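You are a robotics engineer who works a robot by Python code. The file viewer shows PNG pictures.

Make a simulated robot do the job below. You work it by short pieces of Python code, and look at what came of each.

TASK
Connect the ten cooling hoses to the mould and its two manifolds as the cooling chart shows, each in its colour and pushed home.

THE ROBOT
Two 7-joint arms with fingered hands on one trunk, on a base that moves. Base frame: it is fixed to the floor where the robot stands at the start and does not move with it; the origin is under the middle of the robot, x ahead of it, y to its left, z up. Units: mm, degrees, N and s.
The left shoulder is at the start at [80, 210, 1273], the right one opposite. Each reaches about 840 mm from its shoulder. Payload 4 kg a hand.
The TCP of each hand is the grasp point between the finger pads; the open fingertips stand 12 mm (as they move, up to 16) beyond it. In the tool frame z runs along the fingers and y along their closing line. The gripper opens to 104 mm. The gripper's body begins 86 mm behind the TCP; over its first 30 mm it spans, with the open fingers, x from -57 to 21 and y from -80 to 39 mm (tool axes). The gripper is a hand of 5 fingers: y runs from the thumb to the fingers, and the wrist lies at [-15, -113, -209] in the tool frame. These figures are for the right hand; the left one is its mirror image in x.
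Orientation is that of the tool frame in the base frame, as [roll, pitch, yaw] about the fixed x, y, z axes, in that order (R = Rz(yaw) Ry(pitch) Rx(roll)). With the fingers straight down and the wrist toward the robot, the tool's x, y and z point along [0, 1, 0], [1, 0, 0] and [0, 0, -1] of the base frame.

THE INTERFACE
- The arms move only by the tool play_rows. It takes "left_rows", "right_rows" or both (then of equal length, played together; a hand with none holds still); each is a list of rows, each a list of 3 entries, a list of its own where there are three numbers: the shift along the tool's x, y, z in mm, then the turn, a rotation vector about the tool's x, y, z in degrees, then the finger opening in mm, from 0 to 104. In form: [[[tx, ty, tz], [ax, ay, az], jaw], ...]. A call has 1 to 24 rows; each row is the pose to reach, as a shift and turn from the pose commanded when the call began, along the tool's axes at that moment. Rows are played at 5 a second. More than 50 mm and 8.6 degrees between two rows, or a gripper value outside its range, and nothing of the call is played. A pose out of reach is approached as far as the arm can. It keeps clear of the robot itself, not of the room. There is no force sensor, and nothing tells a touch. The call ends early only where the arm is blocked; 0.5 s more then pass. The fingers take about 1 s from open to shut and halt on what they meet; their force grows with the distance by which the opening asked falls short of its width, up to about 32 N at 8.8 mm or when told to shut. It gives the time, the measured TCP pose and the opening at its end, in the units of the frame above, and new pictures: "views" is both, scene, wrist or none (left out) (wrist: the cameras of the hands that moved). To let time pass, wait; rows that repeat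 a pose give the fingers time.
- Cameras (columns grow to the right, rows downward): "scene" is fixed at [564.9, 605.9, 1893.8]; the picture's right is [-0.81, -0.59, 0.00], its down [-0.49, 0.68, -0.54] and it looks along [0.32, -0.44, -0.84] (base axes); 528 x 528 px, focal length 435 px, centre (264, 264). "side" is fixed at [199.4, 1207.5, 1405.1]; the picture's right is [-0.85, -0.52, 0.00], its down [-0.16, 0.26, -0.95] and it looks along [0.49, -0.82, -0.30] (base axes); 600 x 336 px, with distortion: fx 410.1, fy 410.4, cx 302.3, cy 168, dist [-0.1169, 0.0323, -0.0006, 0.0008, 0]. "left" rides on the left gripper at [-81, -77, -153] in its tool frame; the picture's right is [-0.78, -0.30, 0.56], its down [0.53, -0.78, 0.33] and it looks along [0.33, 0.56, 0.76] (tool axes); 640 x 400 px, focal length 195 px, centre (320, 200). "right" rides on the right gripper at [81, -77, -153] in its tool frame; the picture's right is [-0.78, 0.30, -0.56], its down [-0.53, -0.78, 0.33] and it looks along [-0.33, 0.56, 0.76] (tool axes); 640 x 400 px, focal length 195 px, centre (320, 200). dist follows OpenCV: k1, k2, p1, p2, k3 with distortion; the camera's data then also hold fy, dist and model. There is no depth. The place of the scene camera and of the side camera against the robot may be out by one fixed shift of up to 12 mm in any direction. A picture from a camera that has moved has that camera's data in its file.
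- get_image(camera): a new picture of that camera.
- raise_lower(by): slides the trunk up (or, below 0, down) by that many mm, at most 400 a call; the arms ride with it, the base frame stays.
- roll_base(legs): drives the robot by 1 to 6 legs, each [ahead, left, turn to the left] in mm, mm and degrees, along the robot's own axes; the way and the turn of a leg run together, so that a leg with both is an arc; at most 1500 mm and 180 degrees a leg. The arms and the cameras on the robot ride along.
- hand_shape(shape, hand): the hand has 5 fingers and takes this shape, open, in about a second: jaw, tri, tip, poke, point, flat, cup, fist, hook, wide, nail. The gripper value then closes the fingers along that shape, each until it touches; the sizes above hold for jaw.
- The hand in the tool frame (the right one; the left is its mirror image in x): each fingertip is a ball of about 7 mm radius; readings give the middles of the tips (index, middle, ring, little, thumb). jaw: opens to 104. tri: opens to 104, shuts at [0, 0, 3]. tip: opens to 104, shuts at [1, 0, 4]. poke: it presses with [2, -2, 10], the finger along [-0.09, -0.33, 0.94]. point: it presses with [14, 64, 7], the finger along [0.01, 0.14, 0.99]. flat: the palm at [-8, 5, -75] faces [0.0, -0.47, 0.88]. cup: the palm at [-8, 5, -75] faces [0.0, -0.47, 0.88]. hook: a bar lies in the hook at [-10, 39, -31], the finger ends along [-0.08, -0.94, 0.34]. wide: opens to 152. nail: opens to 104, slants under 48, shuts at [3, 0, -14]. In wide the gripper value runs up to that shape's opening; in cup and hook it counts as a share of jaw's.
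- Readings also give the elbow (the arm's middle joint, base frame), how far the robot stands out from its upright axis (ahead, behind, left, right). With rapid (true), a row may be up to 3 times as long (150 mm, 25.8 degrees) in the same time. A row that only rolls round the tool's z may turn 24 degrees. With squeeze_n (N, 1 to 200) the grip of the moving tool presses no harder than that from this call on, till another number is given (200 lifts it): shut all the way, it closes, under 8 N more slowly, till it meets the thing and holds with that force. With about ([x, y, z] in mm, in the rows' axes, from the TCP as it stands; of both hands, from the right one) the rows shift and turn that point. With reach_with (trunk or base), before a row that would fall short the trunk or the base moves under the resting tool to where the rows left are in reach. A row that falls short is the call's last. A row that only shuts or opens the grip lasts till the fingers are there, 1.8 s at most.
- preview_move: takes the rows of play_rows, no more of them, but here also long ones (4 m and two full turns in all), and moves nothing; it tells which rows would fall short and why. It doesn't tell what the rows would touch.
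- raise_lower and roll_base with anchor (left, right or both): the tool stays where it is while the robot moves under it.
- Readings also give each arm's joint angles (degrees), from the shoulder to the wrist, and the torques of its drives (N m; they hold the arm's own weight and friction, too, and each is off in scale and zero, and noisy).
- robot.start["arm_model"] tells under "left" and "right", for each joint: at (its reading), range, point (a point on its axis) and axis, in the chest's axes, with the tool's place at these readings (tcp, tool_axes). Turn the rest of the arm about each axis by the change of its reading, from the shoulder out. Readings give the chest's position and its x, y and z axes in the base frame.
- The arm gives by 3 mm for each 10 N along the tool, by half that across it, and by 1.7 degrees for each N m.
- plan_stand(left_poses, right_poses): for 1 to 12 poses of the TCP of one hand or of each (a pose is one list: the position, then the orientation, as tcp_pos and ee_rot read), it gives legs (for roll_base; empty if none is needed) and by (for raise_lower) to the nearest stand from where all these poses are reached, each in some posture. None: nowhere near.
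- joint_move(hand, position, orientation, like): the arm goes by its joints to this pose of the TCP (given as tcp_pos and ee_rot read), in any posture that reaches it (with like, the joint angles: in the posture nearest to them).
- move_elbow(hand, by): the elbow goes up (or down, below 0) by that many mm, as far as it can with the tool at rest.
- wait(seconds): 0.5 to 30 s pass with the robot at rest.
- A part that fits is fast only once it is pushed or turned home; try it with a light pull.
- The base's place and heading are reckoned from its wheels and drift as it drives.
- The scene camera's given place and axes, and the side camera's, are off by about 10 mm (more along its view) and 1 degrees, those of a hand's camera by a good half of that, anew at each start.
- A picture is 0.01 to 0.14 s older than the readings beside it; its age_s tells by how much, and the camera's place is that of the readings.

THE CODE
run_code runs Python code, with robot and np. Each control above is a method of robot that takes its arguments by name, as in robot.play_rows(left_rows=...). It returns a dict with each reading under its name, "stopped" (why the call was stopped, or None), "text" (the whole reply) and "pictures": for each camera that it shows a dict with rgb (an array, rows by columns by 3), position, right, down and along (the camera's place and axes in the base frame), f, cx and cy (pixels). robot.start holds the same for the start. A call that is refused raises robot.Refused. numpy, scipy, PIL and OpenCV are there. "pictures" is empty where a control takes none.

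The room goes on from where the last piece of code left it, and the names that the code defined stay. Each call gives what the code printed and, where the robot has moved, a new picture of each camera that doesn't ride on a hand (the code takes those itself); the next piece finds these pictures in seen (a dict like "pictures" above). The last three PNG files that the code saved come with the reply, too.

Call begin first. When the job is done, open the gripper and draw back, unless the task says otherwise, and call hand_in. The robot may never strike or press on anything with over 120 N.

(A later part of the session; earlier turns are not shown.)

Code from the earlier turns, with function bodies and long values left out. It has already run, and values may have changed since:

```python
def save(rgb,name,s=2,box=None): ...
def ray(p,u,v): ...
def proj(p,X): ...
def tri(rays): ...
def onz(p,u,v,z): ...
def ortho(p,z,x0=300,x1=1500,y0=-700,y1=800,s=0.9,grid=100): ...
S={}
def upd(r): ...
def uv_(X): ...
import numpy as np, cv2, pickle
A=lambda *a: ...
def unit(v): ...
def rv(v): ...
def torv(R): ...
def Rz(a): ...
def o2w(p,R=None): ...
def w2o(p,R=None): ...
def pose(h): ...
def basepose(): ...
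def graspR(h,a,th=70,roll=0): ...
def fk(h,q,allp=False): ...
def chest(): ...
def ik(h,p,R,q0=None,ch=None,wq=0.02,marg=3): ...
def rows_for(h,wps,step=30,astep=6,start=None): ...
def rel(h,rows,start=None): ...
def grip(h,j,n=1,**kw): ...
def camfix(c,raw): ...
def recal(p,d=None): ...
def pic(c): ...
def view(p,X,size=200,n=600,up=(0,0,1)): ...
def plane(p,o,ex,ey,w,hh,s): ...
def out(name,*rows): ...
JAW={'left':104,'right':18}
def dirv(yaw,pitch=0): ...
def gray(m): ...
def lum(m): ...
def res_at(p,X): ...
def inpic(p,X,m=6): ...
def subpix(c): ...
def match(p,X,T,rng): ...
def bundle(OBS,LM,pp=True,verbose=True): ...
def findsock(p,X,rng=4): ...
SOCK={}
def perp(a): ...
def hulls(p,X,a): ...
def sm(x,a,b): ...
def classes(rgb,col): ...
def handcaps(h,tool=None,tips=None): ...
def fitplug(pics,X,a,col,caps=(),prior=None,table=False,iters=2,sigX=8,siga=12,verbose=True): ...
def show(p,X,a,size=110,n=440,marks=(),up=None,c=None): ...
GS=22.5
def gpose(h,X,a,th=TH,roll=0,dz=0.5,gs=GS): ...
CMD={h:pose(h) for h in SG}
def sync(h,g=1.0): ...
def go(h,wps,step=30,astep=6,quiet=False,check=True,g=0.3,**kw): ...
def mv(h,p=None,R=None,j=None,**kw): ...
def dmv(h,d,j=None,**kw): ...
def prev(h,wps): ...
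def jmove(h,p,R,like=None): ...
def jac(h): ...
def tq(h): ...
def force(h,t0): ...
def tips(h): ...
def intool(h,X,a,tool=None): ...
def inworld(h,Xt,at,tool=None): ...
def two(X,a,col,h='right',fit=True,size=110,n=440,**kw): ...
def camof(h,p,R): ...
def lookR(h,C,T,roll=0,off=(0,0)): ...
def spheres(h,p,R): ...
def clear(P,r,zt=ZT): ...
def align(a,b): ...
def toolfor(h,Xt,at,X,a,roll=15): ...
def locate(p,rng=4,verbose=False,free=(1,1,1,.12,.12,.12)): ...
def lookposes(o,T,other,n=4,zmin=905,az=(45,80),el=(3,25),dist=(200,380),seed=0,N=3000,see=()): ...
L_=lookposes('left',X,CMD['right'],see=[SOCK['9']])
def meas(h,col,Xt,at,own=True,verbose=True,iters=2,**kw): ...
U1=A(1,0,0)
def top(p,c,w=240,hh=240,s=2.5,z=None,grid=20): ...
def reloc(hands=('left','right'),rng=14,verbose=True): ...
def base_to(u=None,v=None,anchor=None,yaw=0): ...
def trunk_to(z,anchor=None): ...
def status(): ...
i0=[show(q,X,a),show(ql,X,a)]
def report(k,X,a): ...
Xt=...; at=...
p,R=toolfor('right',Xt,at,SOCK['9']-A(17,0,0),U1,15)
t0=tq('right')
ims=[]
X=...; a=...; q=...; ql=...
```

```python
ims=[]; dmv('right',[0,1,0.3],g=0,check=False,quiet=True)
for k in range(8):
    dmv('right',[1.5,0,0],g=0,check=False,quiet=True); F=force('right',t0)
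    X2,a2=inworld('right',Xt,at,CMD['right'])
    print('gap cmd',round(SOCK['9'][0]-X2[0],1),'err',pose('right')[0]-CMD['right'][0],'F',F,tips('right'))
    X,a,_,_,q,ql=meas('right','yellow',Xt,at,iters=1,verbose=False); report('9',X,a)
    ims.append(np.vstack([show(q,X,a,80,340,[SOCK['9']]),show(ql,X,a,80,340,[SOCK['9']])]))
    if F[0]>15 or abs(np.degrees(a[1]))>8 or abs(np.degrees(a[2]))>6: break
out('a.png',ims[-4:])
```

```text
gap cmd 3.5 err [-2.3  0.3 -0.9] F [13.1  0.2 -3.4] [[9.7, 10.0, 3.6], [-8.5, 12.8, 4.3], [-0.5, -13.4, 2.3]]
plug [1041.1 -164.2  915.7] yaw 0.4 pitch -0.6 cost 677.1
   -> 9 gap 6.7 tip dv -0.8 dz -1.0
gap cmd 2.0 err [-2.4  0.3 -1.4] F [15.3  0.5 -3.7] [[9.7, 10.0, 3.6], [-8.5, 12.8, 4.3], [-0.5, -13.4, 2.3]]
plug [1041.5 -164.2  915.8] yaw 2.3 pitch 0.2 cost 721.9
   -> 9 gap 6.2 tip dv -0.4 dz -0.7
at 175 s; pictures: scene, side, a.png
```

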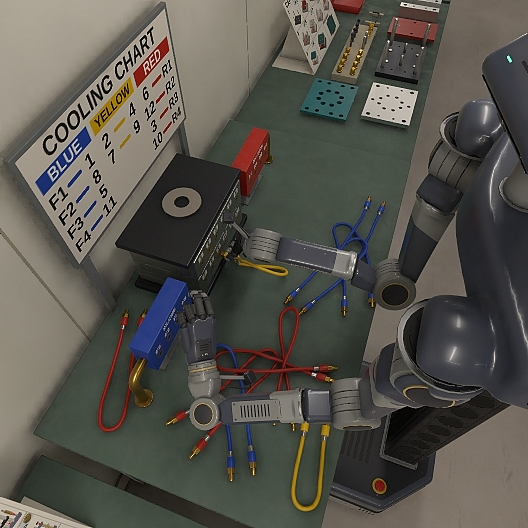

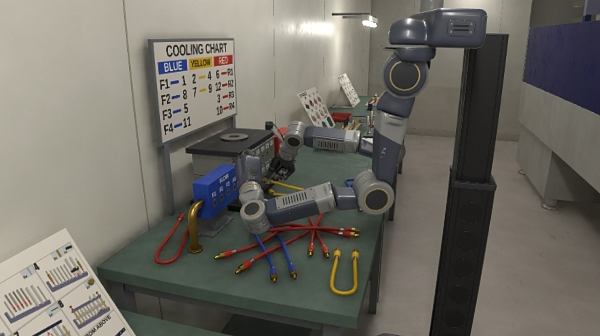

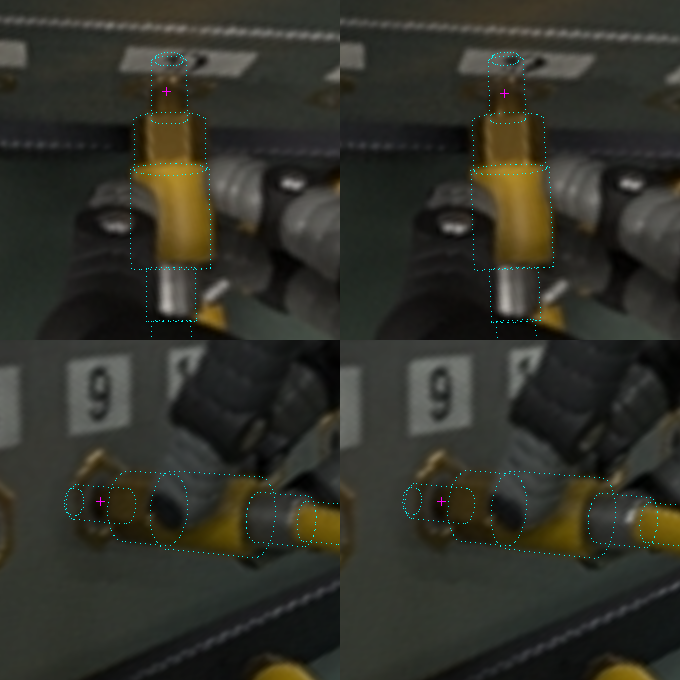

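```python
ims=[]; grip('right',0,squeeze_n=30)
for k in range(8):
    dmv('right',[1.2,0,0],g=0,check=False,quiet=True); F=force('right',t0)
    X2,a2=inworld('right',Xt,at,CMD['right'])
    print('gap cmd',round(SOCK['9'][0]-X2[0],1),'err',pose('right')[0]-CMD['right'][0],'F',F,tips('right'))
    q,ql=locate(pic('right')),locate(pic('left')); X,a=fitplug([q,ql],X,a,'yellow',caps=handcaps('right'),iters=1); report('9',X,a)
    ims.append(np.vstack([show(q,X,a,80,340,[SOCK['9']]),show(ql,X,a,80,340,[SOCK['9']])]))
    if F[0]>27 or abs(np.degrees(a[1]))>8 or abs(np.degrees(a[2]))>6 or S['right_gripper_width']<6: break
out('a.png',ims[-4:])
```

```text
gap cmd 0.8 err [-2.3  0.1 -0.5] F [15.7  0.5 -4.7] [[10.2, 8.9, 3.1], [-7.0, 13.3, 3.9], [-0.5, -13.4, 2.3]]
plug [1041.9 -164.2  915.9] yaw -0.8 pitch -0.9 cost 706.2
   -> 9 gap 5.8 tip dv -1.2 dz -0.8
gap cmd -0.4 err [-4.2  1.1  1.3] F [13.8  0.6 -2.9] [[10.2, 8.9, 3.1], [-7.0, 13.3, 3.9], [-0.5, -13.4, 2.3]]
plug [1041.9 -164.2  916.1] yaw -2.6 pitch -1.7 cost 649.8
   -> 9 gap 5.8 tip dv -1.7 dz -0.8
gap cmd -1.6 err [-5.   1.1  0.9] F [16.   0.  -2.7] [[10.2, 8.9, 3.1], [-8.6, 13.7, 3.7], [-0.5, -13.4, 2.3]]
plug [1042.7 -164.4  916. ] yaw -0.8 pitch -0.8 cost 734.1
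   -> 9 gap 5.1 tip dv -1.3 dz -0.8
gap cmd -2.8 err [-5.4  0.1  0.6] F [19.4 -0.3 -4.4] [[10.2, 8.9, 3.1], [-9.5, 12.7, 4.3], [-0.5, -13.4, 2.3]]
plug [1042.9 -163.9  916. ] yaw -0.7 pitch -1.2 cost 727.5
   -> 9 gap 4.8 tip dv -0.9 dz -0.8
gap cmd -4.0 err [-4.7  0.1  1.6] F [15.9 -1.4 -4.6] [[8.7, 7.4, 2.5], [-12.9, 12.2, 2.9], [-0.4, -13.6, 1.8]]
plug [1043.7 -163.9  916.1] yaw -1.1 pitch -1.0 cost 719.4
   -> 9 gap 4.0 tip dv -0.9 dz -0.7
gap cmd -5.2 err [-3.4 -0.1  4.5] F [ 12.3  -0.7 -10. ] [[9.6, 4.7, 1.6], [-15.8, 11.5, 3.3], [6.7, -7.2, 0.4]]
plug [1040.3 -163.8  915.2] yaw -10.2 pitch -1.9 cost 444.3
   -> 9 gap 7.4 tip dv -3.3 dz -1.8
at 180 s; pictures: scene, side, a.png
```

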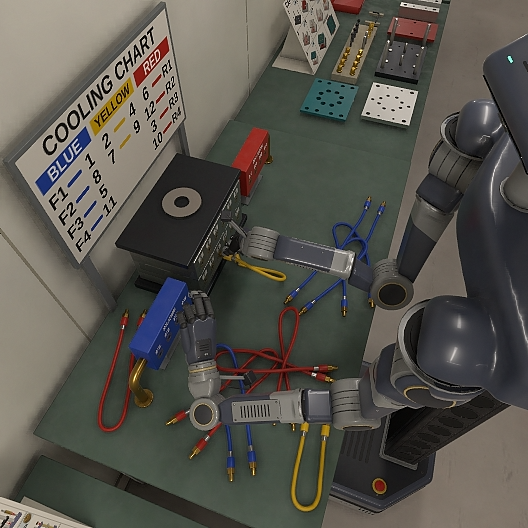

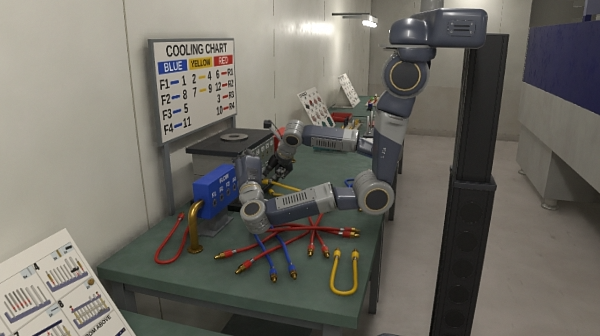

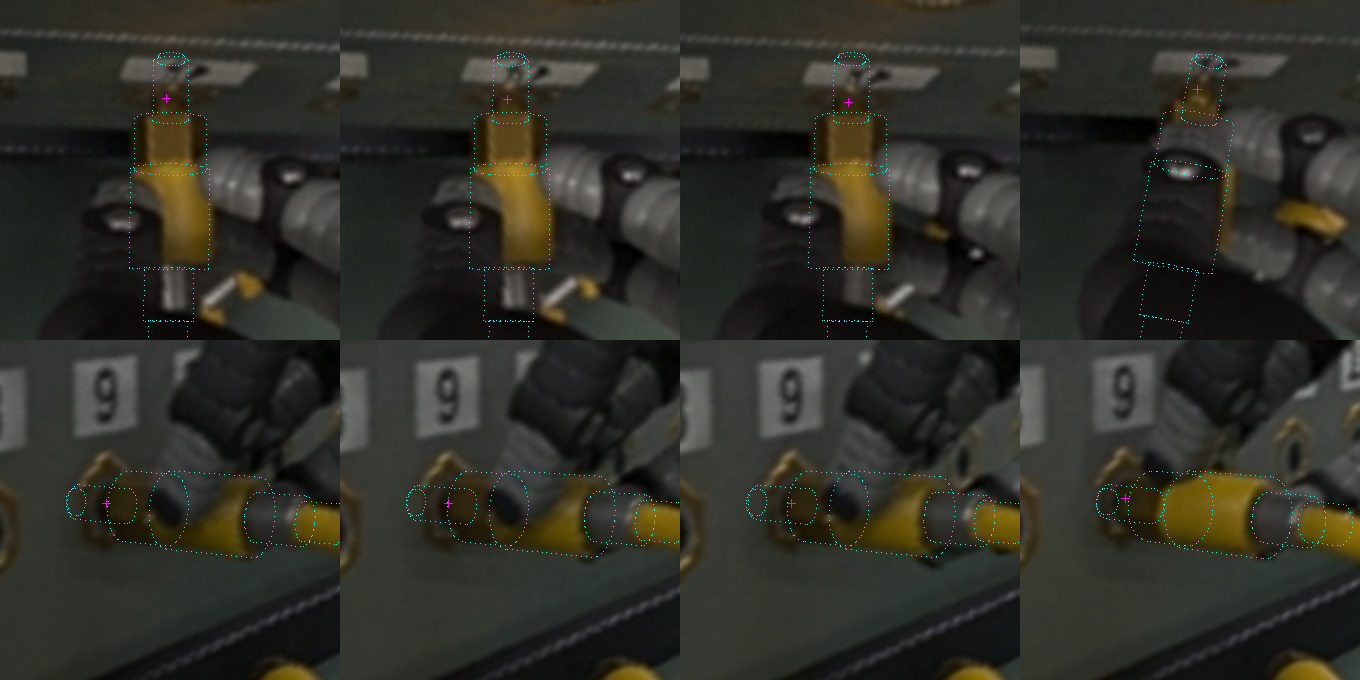

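```python
dmv('right',[-3,0,3],j=26,g=0,check=False,quiet=True); grip('right',28)
dmv('right',[-15,0,25],g=0.3,step=10)
q,ql=locate(pic('right')),locate(pic('left')); X,a=fitplug([q,ql],SOCK['9']-A(5,0,0),U1,'yellow',caps=handcaps('right')); report('9',X,a)
out('a.png',[show(q,X,a,80,600,[SOCK['9']]),show(ql,X,a,80,600,[SOCK['9']])])
```

```text
right at [1008.7 -168.2  947.2] err [-0.6  0.  -1.4] 0.3 w 27.5 q [-68.  30.  60.  85. -55. -75. 114.]
plug [1044.4 -163.4  916.1] yaw -1.2 pitch 1.5 cost 1092.5
   -> 9 gap 3.4 tip dv -0.5 dz 0.0
at 182 s; pictures: scene, side, a.png
```

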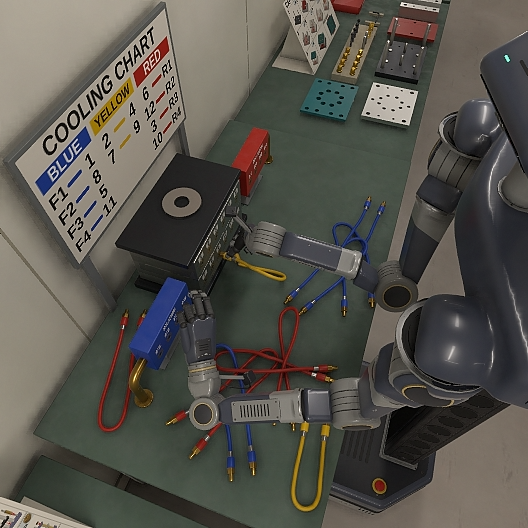

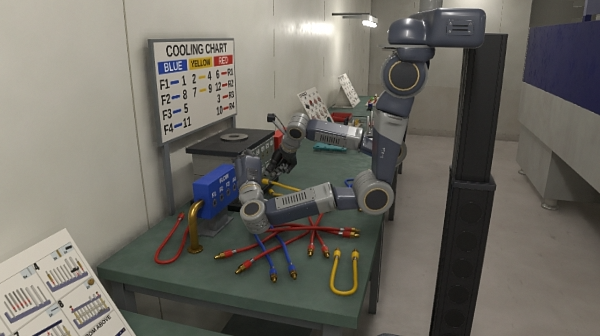

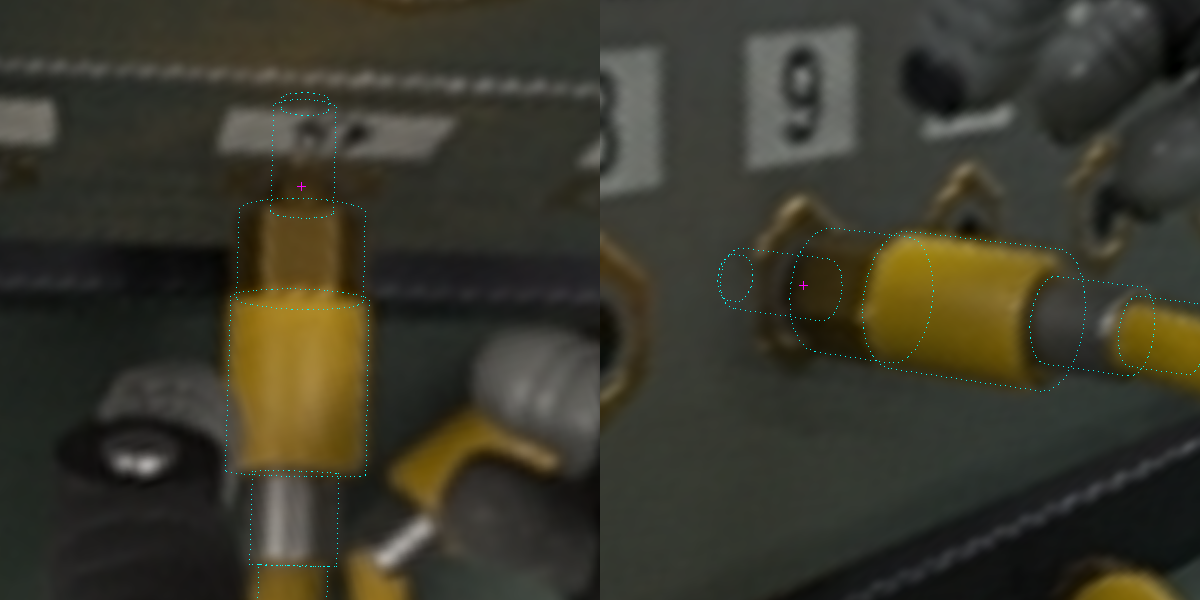

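```python
dmv('right',[-40,0,25],step=20,quiet=True)
upd(robot.hand_shape(shape='tip',hand='right')); grip('right',26)
Xs=A(X[0],SOCK['9'][1],SOCK['9'][2])
p,R=gpose('right',Xs,U1,th=50,roll=5,dz=0,gs=43.5); print(p,clear(*spheres('right',p,R)).round(0))
mv('right',p+A(0,0,28),R,26,step=15)
q=locate(pic('right'),verbose=True); d=q['tool'][0]-CMD['right'][0]; print('true-cmd',d); CMD['right']=(q['tool'][0],CMD['right'][1])
mv('right',p,R,26,step=8,g=0)
q,ql=locate(pic('right'),verbose=True),locate(pic('left')); print('true-cmd',q['tool'][0]-CMD['right'][0])
i0=np.vstack([show(q,Xs,U1,90,440,[SOCK['9']],c=Xs-A(28,0,0)),show(ql,Xs,U1,90,440,[SOCK['9']],c=Xs-A(28,0,0))])
t0=tq('right'); grip('right',0,n=2,squeeze_n=15); print(tips('right'),force('right',t0))
q,ql=locate(pic('right')),locate(pic('left'))
i1=np.vstack([show(q,Xs,U1,90,440,[SOCK['9']],c=Xs-A(28,0,0)),show(ql,Xs,U1,90,440,[SOCK['9']],c=Xs-A(28,0,0))])
out('a.png',[i0,i1])
```

```text
[ 998.6 -163.5  919.2] [ 30.  43.  36.  52.  67.  80.  46.  59.  61.  68.  77.  88. 100. 112. 142.  65. 116.]
right at [ 999.3 -162.2  947.8] err [0.7 1.3 0.6] 0.3 w 26.4 q [-74.  25.  56.  83. -65. -75. 126.]
locate right 11 [-0.45, -1.56, 1.3, 0.1, 0.04, 0.17] rms 0.07
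true-cmd [ 0.1 -0.2  1.6]
right at [ 998.3 -163.   917.1] err [-0.3  0.4 -2.1] 0.2 w 26.4 q [-73.  23.  56.  78. -65. -73. 130.]
locate right 11 [-0.85, 0.62, 1.82, 0.09, 0.07, 0.0] rms 0.06
true-cmd [-1.4  1.3 -0.4]
[[1.1, 10.1, 3.8], [-8.9, -2.6, -53.9], [-2.2, -10.7, 2.7]] [-3.6  2.4 -2.8]
at 191 s; pictures: scene, side, a.png
```

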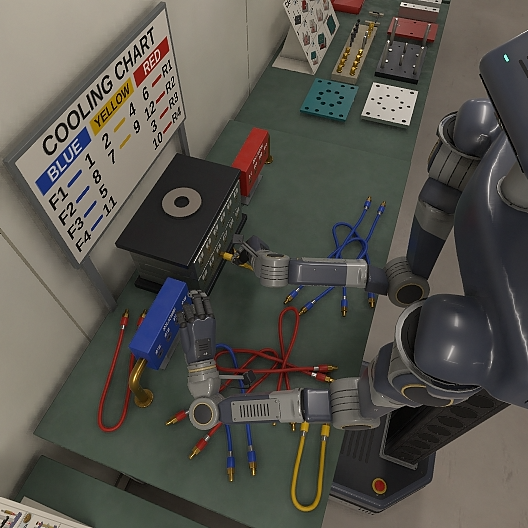

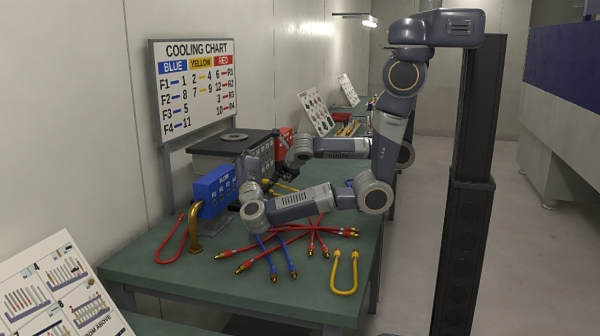

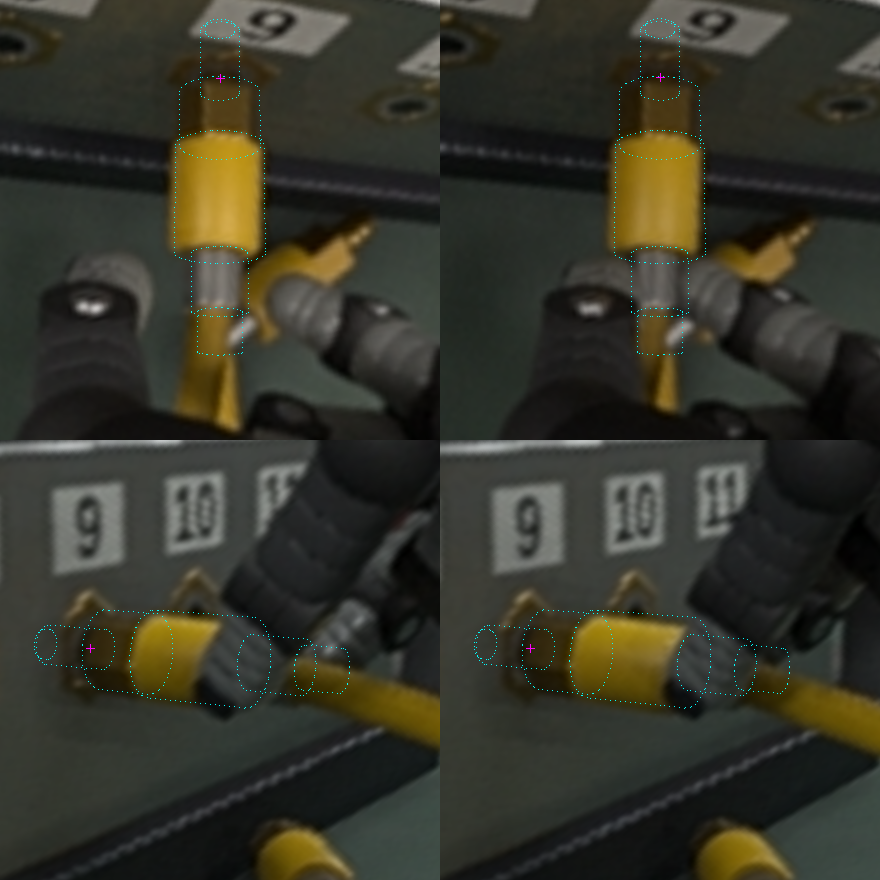

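```python
lib9=r'''
def depth(pics,k,col,g0=3,rng=5,caps=None):
    """gap between hexagon and face for a plug that sits in socket k, from the sleeve's two ends"""
    caps=handcaps('right')+handcaps('left') if caps is None else caps; res=[]
    for p in pics:
        s=np.arange(-58,2,.25); c=SOCK[k]; d=p['position']-c; n=unit(d*A(0,1,1))
        vals=[]
        for an in(-25,0,25):
            m=rv(U1*an)@n; pts=c+s[:,None]*U1+m*9.25; uv=proj(p,pts).astype(np.float32)
            px=cv2.remap(p['rgb'],uv[None,:,0],uv[None,:,1],cv2.INTER_CUBIC)[0].astype(float); vals.append(px)
        px=np.mean(vals,0); R,G,B=px.T
        f={'yellow':R-B,'red':R-G,'blue':B-R}[col]
        gf=np.gradient(cv2.GaussianBlur(f[None],(0,0),2)[0]); o=[]
        for s0,sg in((-35-g0,1),(-12-g0,-1)):
            w=abs(s-s0)<rng; i=np.argmax(np.where(w,sg*gf,-1e9)); o.append(s[i])
        res.append((round(-35-o[0],1),round(-12-o[1],1)))
    return res
'''
exec(lib9)
print(depth([q,ql],'9','yellow'))
ims=[]
for k in range(10):
    dmv('right',[1.5,0,0],g=0,check=False,quiet=True); F=force('right',t0)
    q,ql=locate(pic('right')),locate(pic('left'))
    print(k,'err',pose('right')[0]-CMD['right'][0],'F',F,tips('right')[::2],depth([q,ql],'9','yellow',2))
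    ims.append(np.vstack([show(q,Xs,U1,90,340,[SOCK['9']],c=Xs-A(28,0,0)),show(ql,Xs,U1,90,340,[SOCK['9']],c=Xs-A(28,0,0))]))
    if F[0]>28 or S['right_gripper_width']<2: break
out('a.png',ims[-4:])
```

```text
[(np.float64(4.5), np.float64(4.5)), (np.float64(3.5), np.float64(4.2))]
0 err [-0.4  0.  -1.7] F [-0.7  3.  -2.7] [[1.1, 10.1, 3.8], [-2.2, -10.4, 1.7]] [(np.float64(4.5), np.float64(4.5)), (np.float64(3.2), np.float64(3.8))]
1 err [-1.6  0.1 -2.1] F [ 4.5  2.7 -4.3] [[1.1, 10.1, 3.8], [-2.2, -10.4, 1.7]] [(np.float64(4.5), np.float64(4.8)), (np.float64(3.8), np.float64(4.0))]
2 err [-3.4 -1.3 -0.3] F [ 5.5  2.1 -3. ] [[1.1, 10.1, 3.8], [-2.2, -10.4, 1.7]] [(np.float64(4.5), np.float64(4.5)), (np.float64(3.2), np.float64(4.0))]
3 err [-4.6 -1.2 -0.6] F [10.2  2.3 -3.9] [[1.1, 10.1, 3.8], [-2.2, -10.4, 1.7]] [(np.float64(4.5), np.float64(4.8)), (np.float64(2.8), np.float64(4.2))]
4 err [-5.9 -1.1 -0.7] F [11.2  2.7 -5. ] [[1.1, 10.1, 3.8], [-2.2, -10.4, 1.7]] [(np.float64(4.5), np.float64(4.8)), (np.float64(2.5), np.float64(4.2))]
5 err [-4.3 -0.3 -1.9] F [14.3  2.5 -4.4] [[1.1, 10.1, 3.8], [-3.0, -10.0, 1.8]] [(np.float64(4.5), np.float64(4.8)), (np.float64(2.8), np.float64(4.0))]
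6 err [-6.2 -0.2 -2. ] F [18.4  1.3 -5.3] [[1.1, 10.1, 3.8], [-3.0, -10.0, 1.8]] [(np.float64(4.5), np.float64(4.5)), (np.float64(3.0), np.float64(4.0))]
7 err [-8.2 -0.5 -1.4] F [19.9  1.6 -5.2] [[1.1, 10.1, 3.8], [-4.6, -10.9, 1.5]] [(np.float64(4.5), np.float64(4.8)), (np.float64(2.8), np.float64(4.2))]
8 err [-8.6 -1.3 -0.9] F [20.7  1.1 -4.5] [[1.1, 9.4, 4.2], [-5.6, -9.9, 2.1]] [(np.float64(4.5), np.float64(4.8)), (np.float64(2.5), np.float64(4.2))]
9 err [-9.9 -1.2 -0.9] F [21.2  1.6 -4.1] [[1.1, 9.4, 4.2], [-5.6, -9.9, 2.1]] [(np.float64(4.5), np.float64(4.8)), (np.float64(2.8), np.float64(4.8))]
at 195 s; pictures: scene, side, a.png
```

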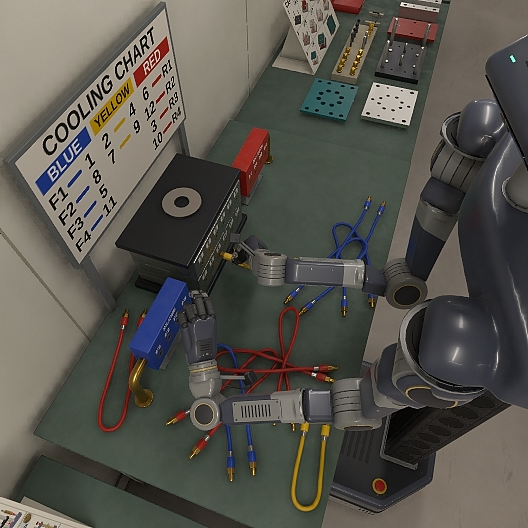

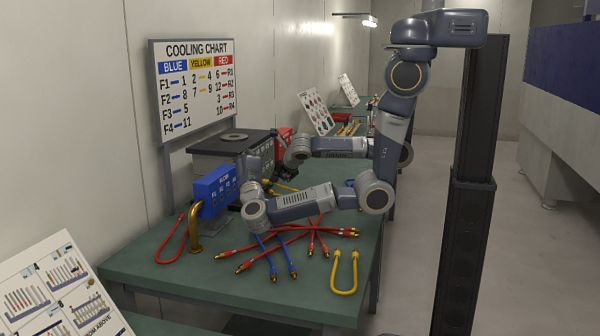

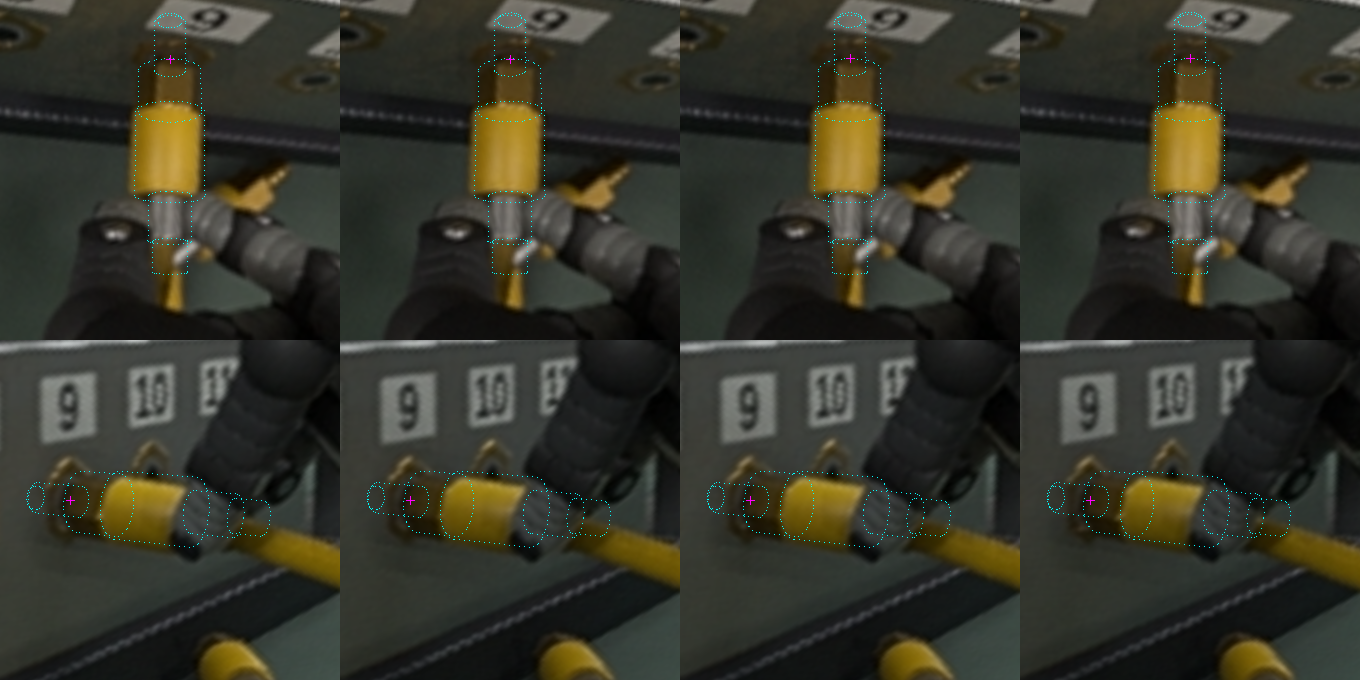

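```python
ims=[]; grip('right',0,squeeze_n=25); dmv('right',[0,-.5,1],g=0,check=False,quiet=True)
def fl(x): return [[float(a) for a in b] for b in x]
for k in range(8):
    dmv('right',[1.5,0,0],g=0,check=False,quiet=True); F=force('right',t0)
    q,ql=locate(pic('right')),locate(pic('left'))
    print(k,'err',pose('right')[0]-CMD['right'][0],'F',F,tips('right')[::2],fl(depth([q,ql],'9','yellow',2)))
    ims.append(np.vstack([show(q,Xs,U1,90,340,[SOCK['9']],c=Xs-A(28,0,0)),show(ql,Xs,U1,90,340,[SOCK['9']],c=Xs-A(28,0,0))]))
    if F[0]>35 or S['right_gripper_width']<2 or np.linalg.norm(pose('right')[0]-CMD['right'][0])>12.3: break
out('a.png',ims[-4:])
```

```text
0 err [-9.5 -0.3 -0.5] F [23.3  2.4 -6.4] [[1.1, 7.8, 4.0], [-5.6, -9.9, 2.1]] [[4.2, 4.8], [2.8, 4.8]]
1 err [-11.4  -2.   -1.5] F [24.6  2.3 -4.4] [[1.1, 7.8, 4.0], [-7.0, -10.1, 2.4]] [[4.2, 4.8], [3.0, 4.5]]
2 err [-13.4  -1.8   0.3] F [29.7  2.2 -4.8] [[1.1, 7.8, 4.0], [-6.7, -9.2, 2.0]] [[4.0, 4.5], [3.2, 4.8]]
at 198 s; pictures: scene, side, a.png
```

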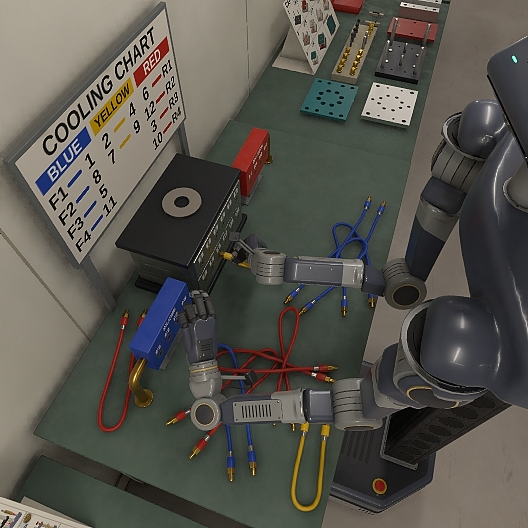

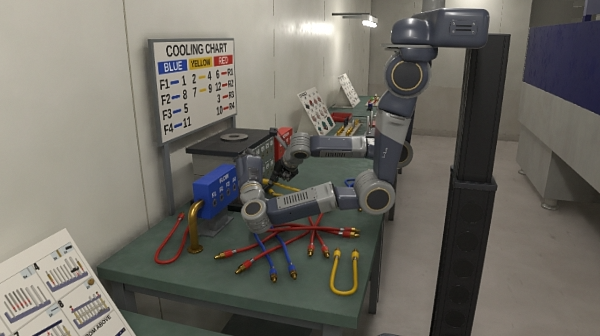

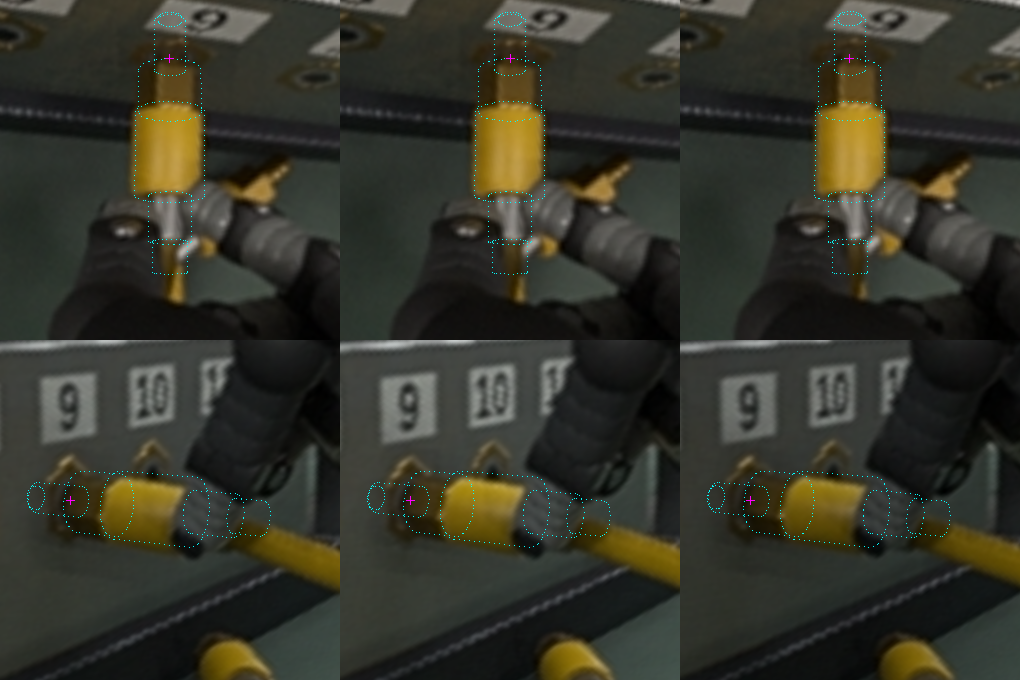

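```python
dmv('right',[-17,0,0],g=0,check=False,quiet=True,step=5); print(force('right',t0)); grip('right',24)
q=locate(pic('right')); print('true-cmd',q['tool'][0]-CMD['right'][0]); CMD['right']=(q['tool'][0],CMD['right'][1])
p,R=gpose('right',SOCK['9']-A(4.4,0,0),U1,th=50,roll=5,dz=0,gs=42.5); mv('right',p,R,g=0)
t0=tq('right'); grip('right',0,n=2,squeeze_n=20); print(force('right',t0)); ims=[]
for k in range(8):
    dmv('right',[-1.3,0,0],g=0,check=False,quiet=True); F=force('right',t0)
    q,ql=locate(pic('right')),locate(pic('left')); dd=fl(depth([q,ql],'9','yellow',5))
    print(k,'err',pose('right')[0]-CMD['right'][0],'F',F,tips('right')[::2],dd)
    ims.append(np.vstack([show(q,Xs,U1,90,340,[SOCK['9']],c=Xs-A(28,0,0)),show(ql,Xs,U1,90,340,[SOCK['9']],c=Xs-A(28,0,0))]))
    if F[0]<-15 or S['right_gripper_width']<2 or dd[0][1]>6.2: break
out('a.png',ims[-4:])
```

```text
[-5.7  4.9 -5.4]
true-cmd [-2.2  2.  -2.1]
right at [1000.6 -165.3  916.6] err [ 2.  -1.8 -2.6] 0.1 w 26.5 q [-74.  24.  58.  78. -65. -72. 129.]
[ 6.   1.2 -2.1]
0 err [ 2.2 -2.1 -0.9] F [1.4 0.5 0.1] [[0.7, 10.0, 4.1], [0.3, -11.5, 2.6]] [[4.2, 4.2], [1.5, 3.8]]
1 err [ 3.7 -1.3 -0.4] F [-4.2  0.2  0.4] [[0.7, 10.0, 4.1], [0.3, -11.5, 2.6]] [[4.0, 4.0], [2.0, 4.0]]
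2 err [ 4.2 -0.9 -0.8] F [-6.5  0.7 -0.7] [[0.7, 10.0, 4.1], [0.3, -11.5, 2.6]] [[4.2, 4.2], [2.0, 4.5]]
3 err [ 3.4 -1.7 -1.3] F [-7.   0.6  0.3] [[0.7, 10.0, 4.1], [0.3, -11.5, 2.6]] [[5.2, 5.2], [3.2, 5.0]]
4 err [ 2.6 -0.3 -1.9] F [-4.8  0.2  0.3] [[0.7, 10.0, 4.1], [0.3, -11.5, 2.6]] [[8.0, 8.0], [5.5, 7.2]]
at 207 s; pictures: scene, side, a.png
```

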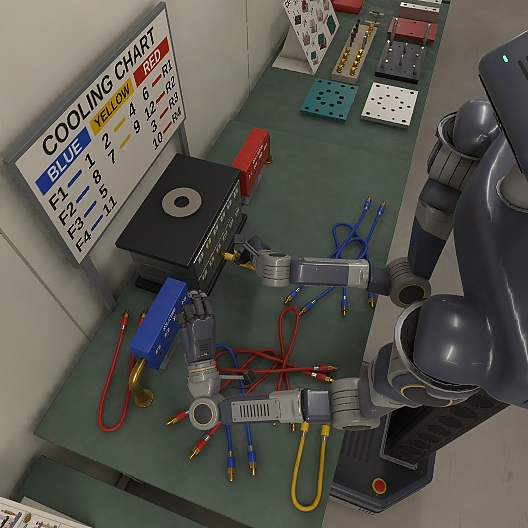

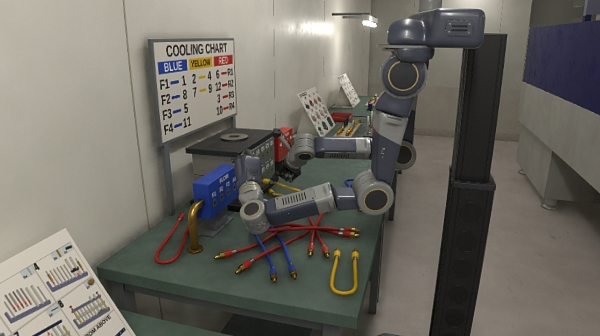

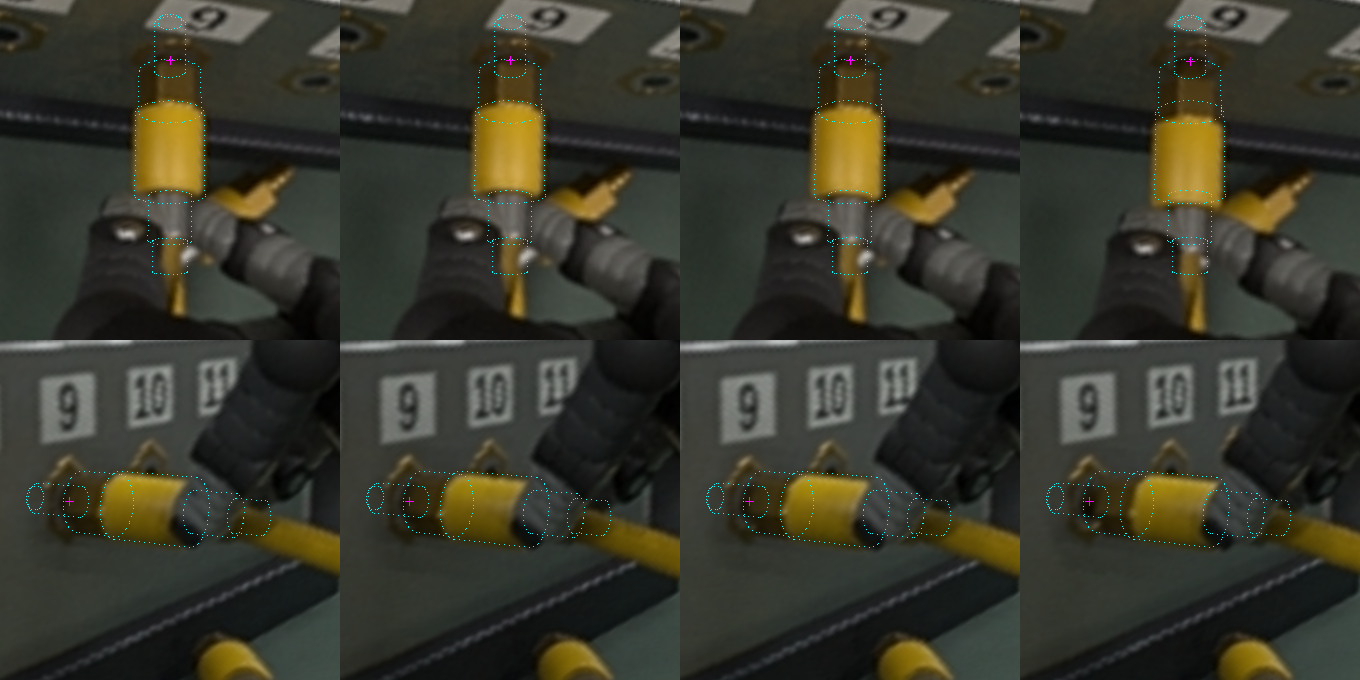

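```python
def wig(h,adv,rad=1.2,n=12,per=6,dz=0):
    p0,R0=CMD[h]; rows=[]
    for i in range(1,n+1):
        r=rad if i<n else 0; ph=2*np.pi*i/per
        rows.append((p0+A(adv*i/n,r*np.sin(ph),r*np.cos(ph)+dz*i/n),R0,JAW[h]))
    r=upd(robot.play_rows(**{h+'_rows':rel(h,rows,CMD[h])})); CMD[h]=rows[-1][:2]
    if r['stopped']: print('STOPPED',r['stopped']); sync(h)
    return r
ims=[]
for k in range(6):
    wig('right',5 if k<2 else 3.5,rad=1.5); F=force('right',t0)
    q,ql=locate(pic('right')),locate(pic('left')); dd=fl(depth([q,ql],'9','yellow',3,6))
    print(k,'err',pose('right')[0]-CMD['right'][0],'F',F,tips('right')[::2],dd)
    ims.append(np.vstack([show(q,Xs,U1,90,340,[SOCK['9']],c=Xs-A(28,0,0)),show(ql,Xs,U1,90,340,[SOCK['9']],c=Xs-A(28,0,0))]))
    if F[0]>26 or S['right_gripper_width']<2: break
out('a.png',ims[-4:])
```

```text
0 err [ 0.  -3.5 -0.6] F [ 7.2  0.5 -0.4] [[0.7, 10.0, 4.1], [0.3, -11.5, 2.6]] [[7.5, 7.8], [5.8, 8.2]]
1 err [-2.1 -3.8 -0.5] F [ 9.8  1.  -0.8] [[0.7, 10.0, 4.1], [-2.0, -10.5, 3.0]] [[5.8, 6.0], [4.0, 6.8]]
2 err [-2.8 -3.4  0. ] F [16.9  0.4 -3.1] [[1.5, 8.7, 4.4], [-3.7, -9.6, 2.9]] [[5.5, 5.8], [4.0, 6.5]]
3 err [-6.  -3.5  1.3] F [17.1  1.6 -2. ] [[1.7, 7.7, 4.0], [-5.3, -10.7, 1.8]] [[5.2, 5.8], [3.8, 6.2]]
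4 err [-4.  -4.1  2.9] F [17.3  3.1 -7.7] [[1.2, 8.6, 4.7], [-5.8, -10.9, 3.4]] [[5.0, 5.5], [-1.0, 5.8]]
at 220 s; pictures: scene, side, a.png
```

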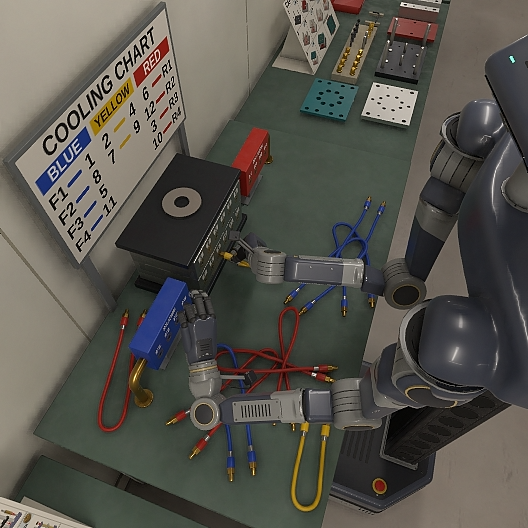

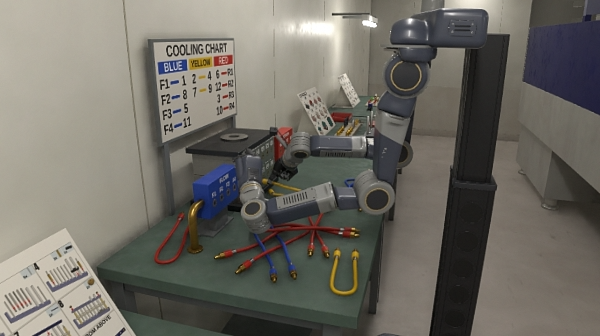

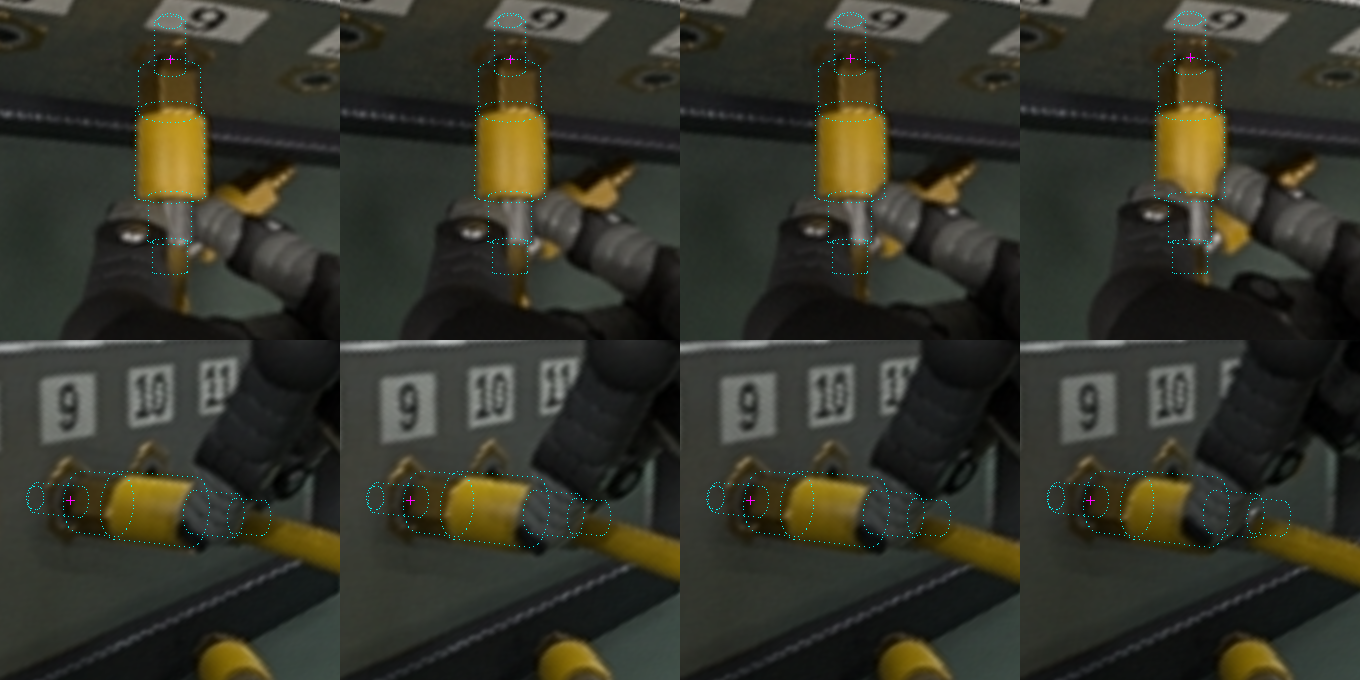

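```python
dmv('right',[-12,0,0],j=26,g=0,check=False,quiet=True,step=6); grip('right',26)
def fixcmd(h,verbose=True):
    q=locate(pic(h)); d=q['tool'][0]-CMD[h][0]
    if verbose: print('true-cmd',d,'labels',q['nlab'])
    CMD[h]=(q['tool'][0],CMD[h][1]); return q
Xs=SOCK['9']-A(5.4,0,0)
p,R=gpose('right',Xs,U1,th=20,roll=0,dz=-0.5,gs=44); print(clear(*spheres('right',p,R)).round(0))
mv('right',p+A(-3,0,14),R,26,step=10,astep=4); fixcmd('right'); mv('right',p,R,g=0,step=6); q=fixcmd('right'); mv('right',p,R,g=0)
q,ql=locate(pic('right')),locate(pic('left')); print(q['tool'][0]-p)
def pair(q,ql,k,n=440,gap=3): 
    Xs=SOCK[k]-A(gap,0,0); return np.vstack([show(x,Xs,U1,100,n,[SOCK[k]],c=Xs-A(30,0,0),up=(0,0,1)) for x in(q,ql)])
i0=pair(q,ql,'9'); t0=tq('right'); grip('right',0,n=2,squeeze_n=15); print(tips('right'),force('right',t0))
q,ql=locate(pic('right')),locate(pic('left')); print(fl(depth([q,ql],'9','yellow',4)))
out('a.png',[i0,pair(q,ql,'9')])
```

```text
[ 36.  42.  39.  63.  69.  74.  61.  56.  32.  77.  36.  53.  59.  62.  74. 141. 148.]
right at [ 995.4 -164.5  930.2] err [ 3.3 -1.3 -1. ] 1.8 w 27.5 q [-90.  14.  64.  72. -89. -66. 172.]
true-cmd [ 3.   0.1 -0.2] labels 14
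PREVIEW right right hand would fall short: row 1 (row 1: joint 7 at its end (1 is at the shoulder); short by 12.0 mm and 1.0 degrees; another posture of the arm reaches the last pose; with reach_with the robot looks for a place from which the rows are in reach)
right fingertips at the last pose, as now bent (base frame): [[1010.0, 84.0, 915.0], [954.0, 94.0, 925.0], [941.0, 94.0, 913.0], [930.0, 93.0, 905.0], [998.0, 124.0, 915.0]]
Traceback (most recent call last):
  File "code47", line 9, in <module>
    mv('right',p+A(-3,0,14),R,26,step=10,astep=4); fixcmd('right'); mv('right',p,R,g=0,step=6); q=fixcmd('right'); mv('right',p,R,g=0)
                                                                    ~~^^^^^^^^^^^^^^^^^^^^^^^^
RuntimeError: not in reach
at 223 s; pictures: scene, side
```

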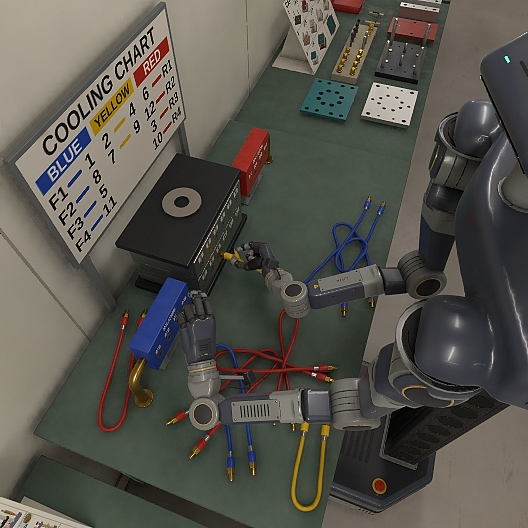

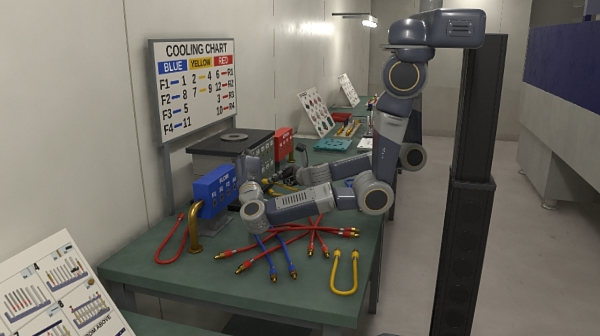

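```python
def pair(q,ql,k,n=440,gap=3): 
    Xs=SOCK[k]-A(gap,0,0); return np.vstack([show(x,Xs,U1,100,n,[SOCK[k]],c=Xs-A(30,0,0),up=(0,0,1)) for x in(q,ql)])
p,R=gpose('right',Xs,U1,th=20,roll=25,dz=-0.5,gs=44); upv=rv(U1*25)@A(0,0,1)
mv('right',p+upv*14-A(3,0,0),R,26,step=10,astep=4); fixcmd('right'); mv('right',p,R,g=0,step=6); q=fixcmd('right'); mv('right',p,R,g=0)
q,ql=locate(pic('right')),locate(pic('left')); print(q['tool'][0]-p)
i0=pair(q,ql,'9'); t0=tq('right'); grip('right',0,n=2,squeeze_n=15); print(tips('right'),force('right',t0))
q,ql=locate(pic('right')),locate(pic('left')); print(fl(depth([q,ql],'9','yellow',4)))
out('a.png',[i0,pair(q,ql,'9')])
```

```text
right at [ 990.8 -171.7  930.2] err [-1.2 -2.   0.4] 1.2 w 27.5 q [-107.   11.   84.   85.  -66.  -57.  172.]
true-cmd [ 0.1 -0.5  0.2] labels 12
right at [ 992.6 -164.1  915.3] err [-2.5 -0.3 -1.8] 0.8 w 27.4 q [-105.   23.   95.   81.  -81.  -45.  173.]
true-cmd [-2.8 -1.  -0.7] labels 11
right at [ 995.4 -161.6  915.8] err [ 0.4  2.1 -1.3] 0.8 w 27.4 q [-103.   24.   94.   80.  -81.  -45.  173.]
[-1.8  2.6 -1. ]
[[1.1, 10.9, 4.2], [-8.7, -2.9, -53.1], [-0.2, -10.4, 2.9]] [0.9 1.3 0.2]
[[7.2, 6.2], [4.2, 5.5]]
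at 232 s; pictures: scene, side, a.png
```

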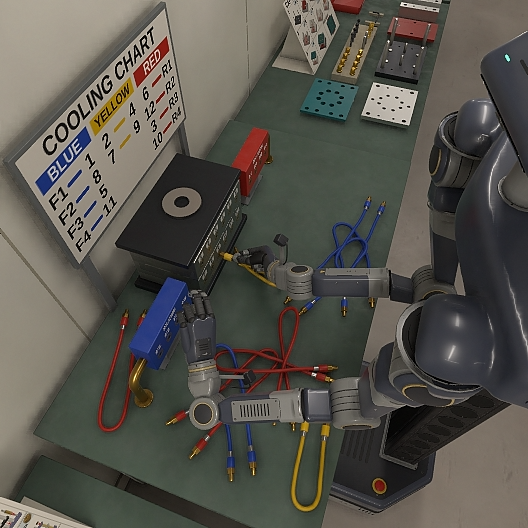

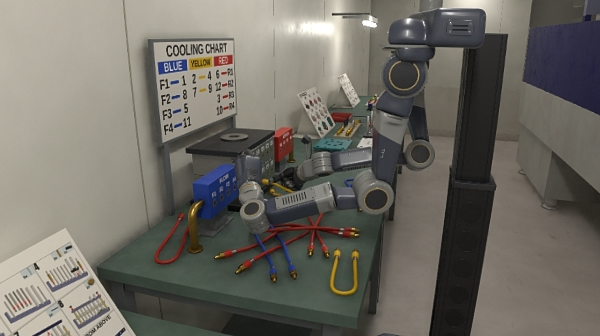

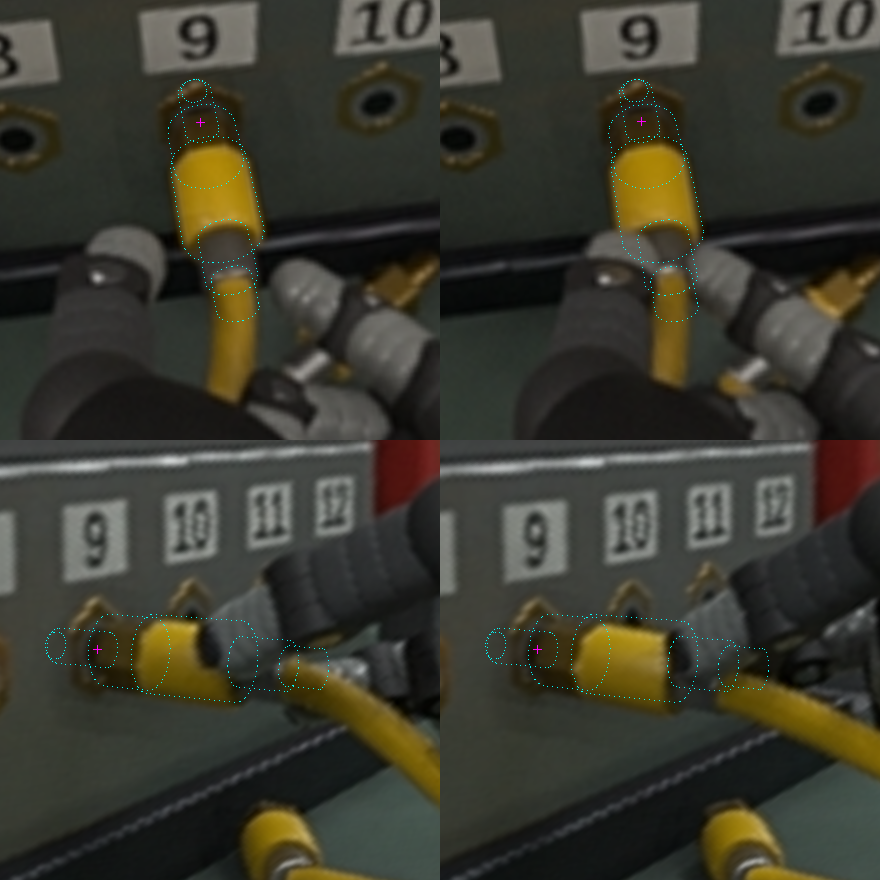

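```python
def push1(h,d):
    p0,R0=CMD[h]; rows=[(p0+A(d),R0,JAW[h])]
    r=upd(robot.play_rows(**{h+'_rows':rel(h,rows,CMD[h])})); CMD[h]=rows[-1][:2]
    if r['stopped']: print('STOPPED',r['stopped']); sync(h)
    return r
ims=[]; push1('right',[0,-1.5,0])
for k in range(14):
    r=push1('right',[2,0,0]); F=force('right',t0)
    q,ql=locate(pic('right')),locate(pic('left')); dd=fl(depth([q,ql],'9','yellow',3,6))
    print(k,'err',pose('right')[0]-CMD['right'][0],'F',F,tips('right')[::2],dd)
    ims.append(pair(q,ql,'9',340))
    if F[0]>42 or S['right_gripper_width']<2 or r['stopped'] or (dd[1][1]<1.8 and F[0]>20): break
out('a.png',ims[-4:])
```

```text
0 err [-0.8 -1.5  1.9] F [ 2.5  2.4 -5.5] [[1.6, 5.9, 2.7], [3.6, -3.3, 0.6]] [[4.2, 7.8], [6.0, 5.2]]
1 err [ 0.2 -3.9  2. ] F [ 5.3  3.7 -7.6] [[2.3, 4.3, 3.0], [4.5, -2.3, 0.8]] [[3.2, 7.8], [5.8, 5.5]]
2 err [-1.9 -2.9  2.5] F [ 7.1  3.4 -8. ] [[2.1, 3.3, 2.3], [4.5, -2.1, 1.0]] [[2.2, 8.0], [5.8, 5.5]]
3 err [-3.7 -2.4  2.9] F [ 7.8  2.5 -6.4] [[2.1, 5.4, 2.6], [3.2, -3.2, 1.6]] [[1.8, 7.8], [5.8, 5.8]]
4 err [-5.5 -2.4  3.8] F [12.8  3.2 -6.7] [[1.9, 5.5, 4.5], [2.8, -2.1, 0.6]] [[1.5, 8.0], [5.5, 5.5]]
at 235 s; pictures: scene, side, a.png
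```

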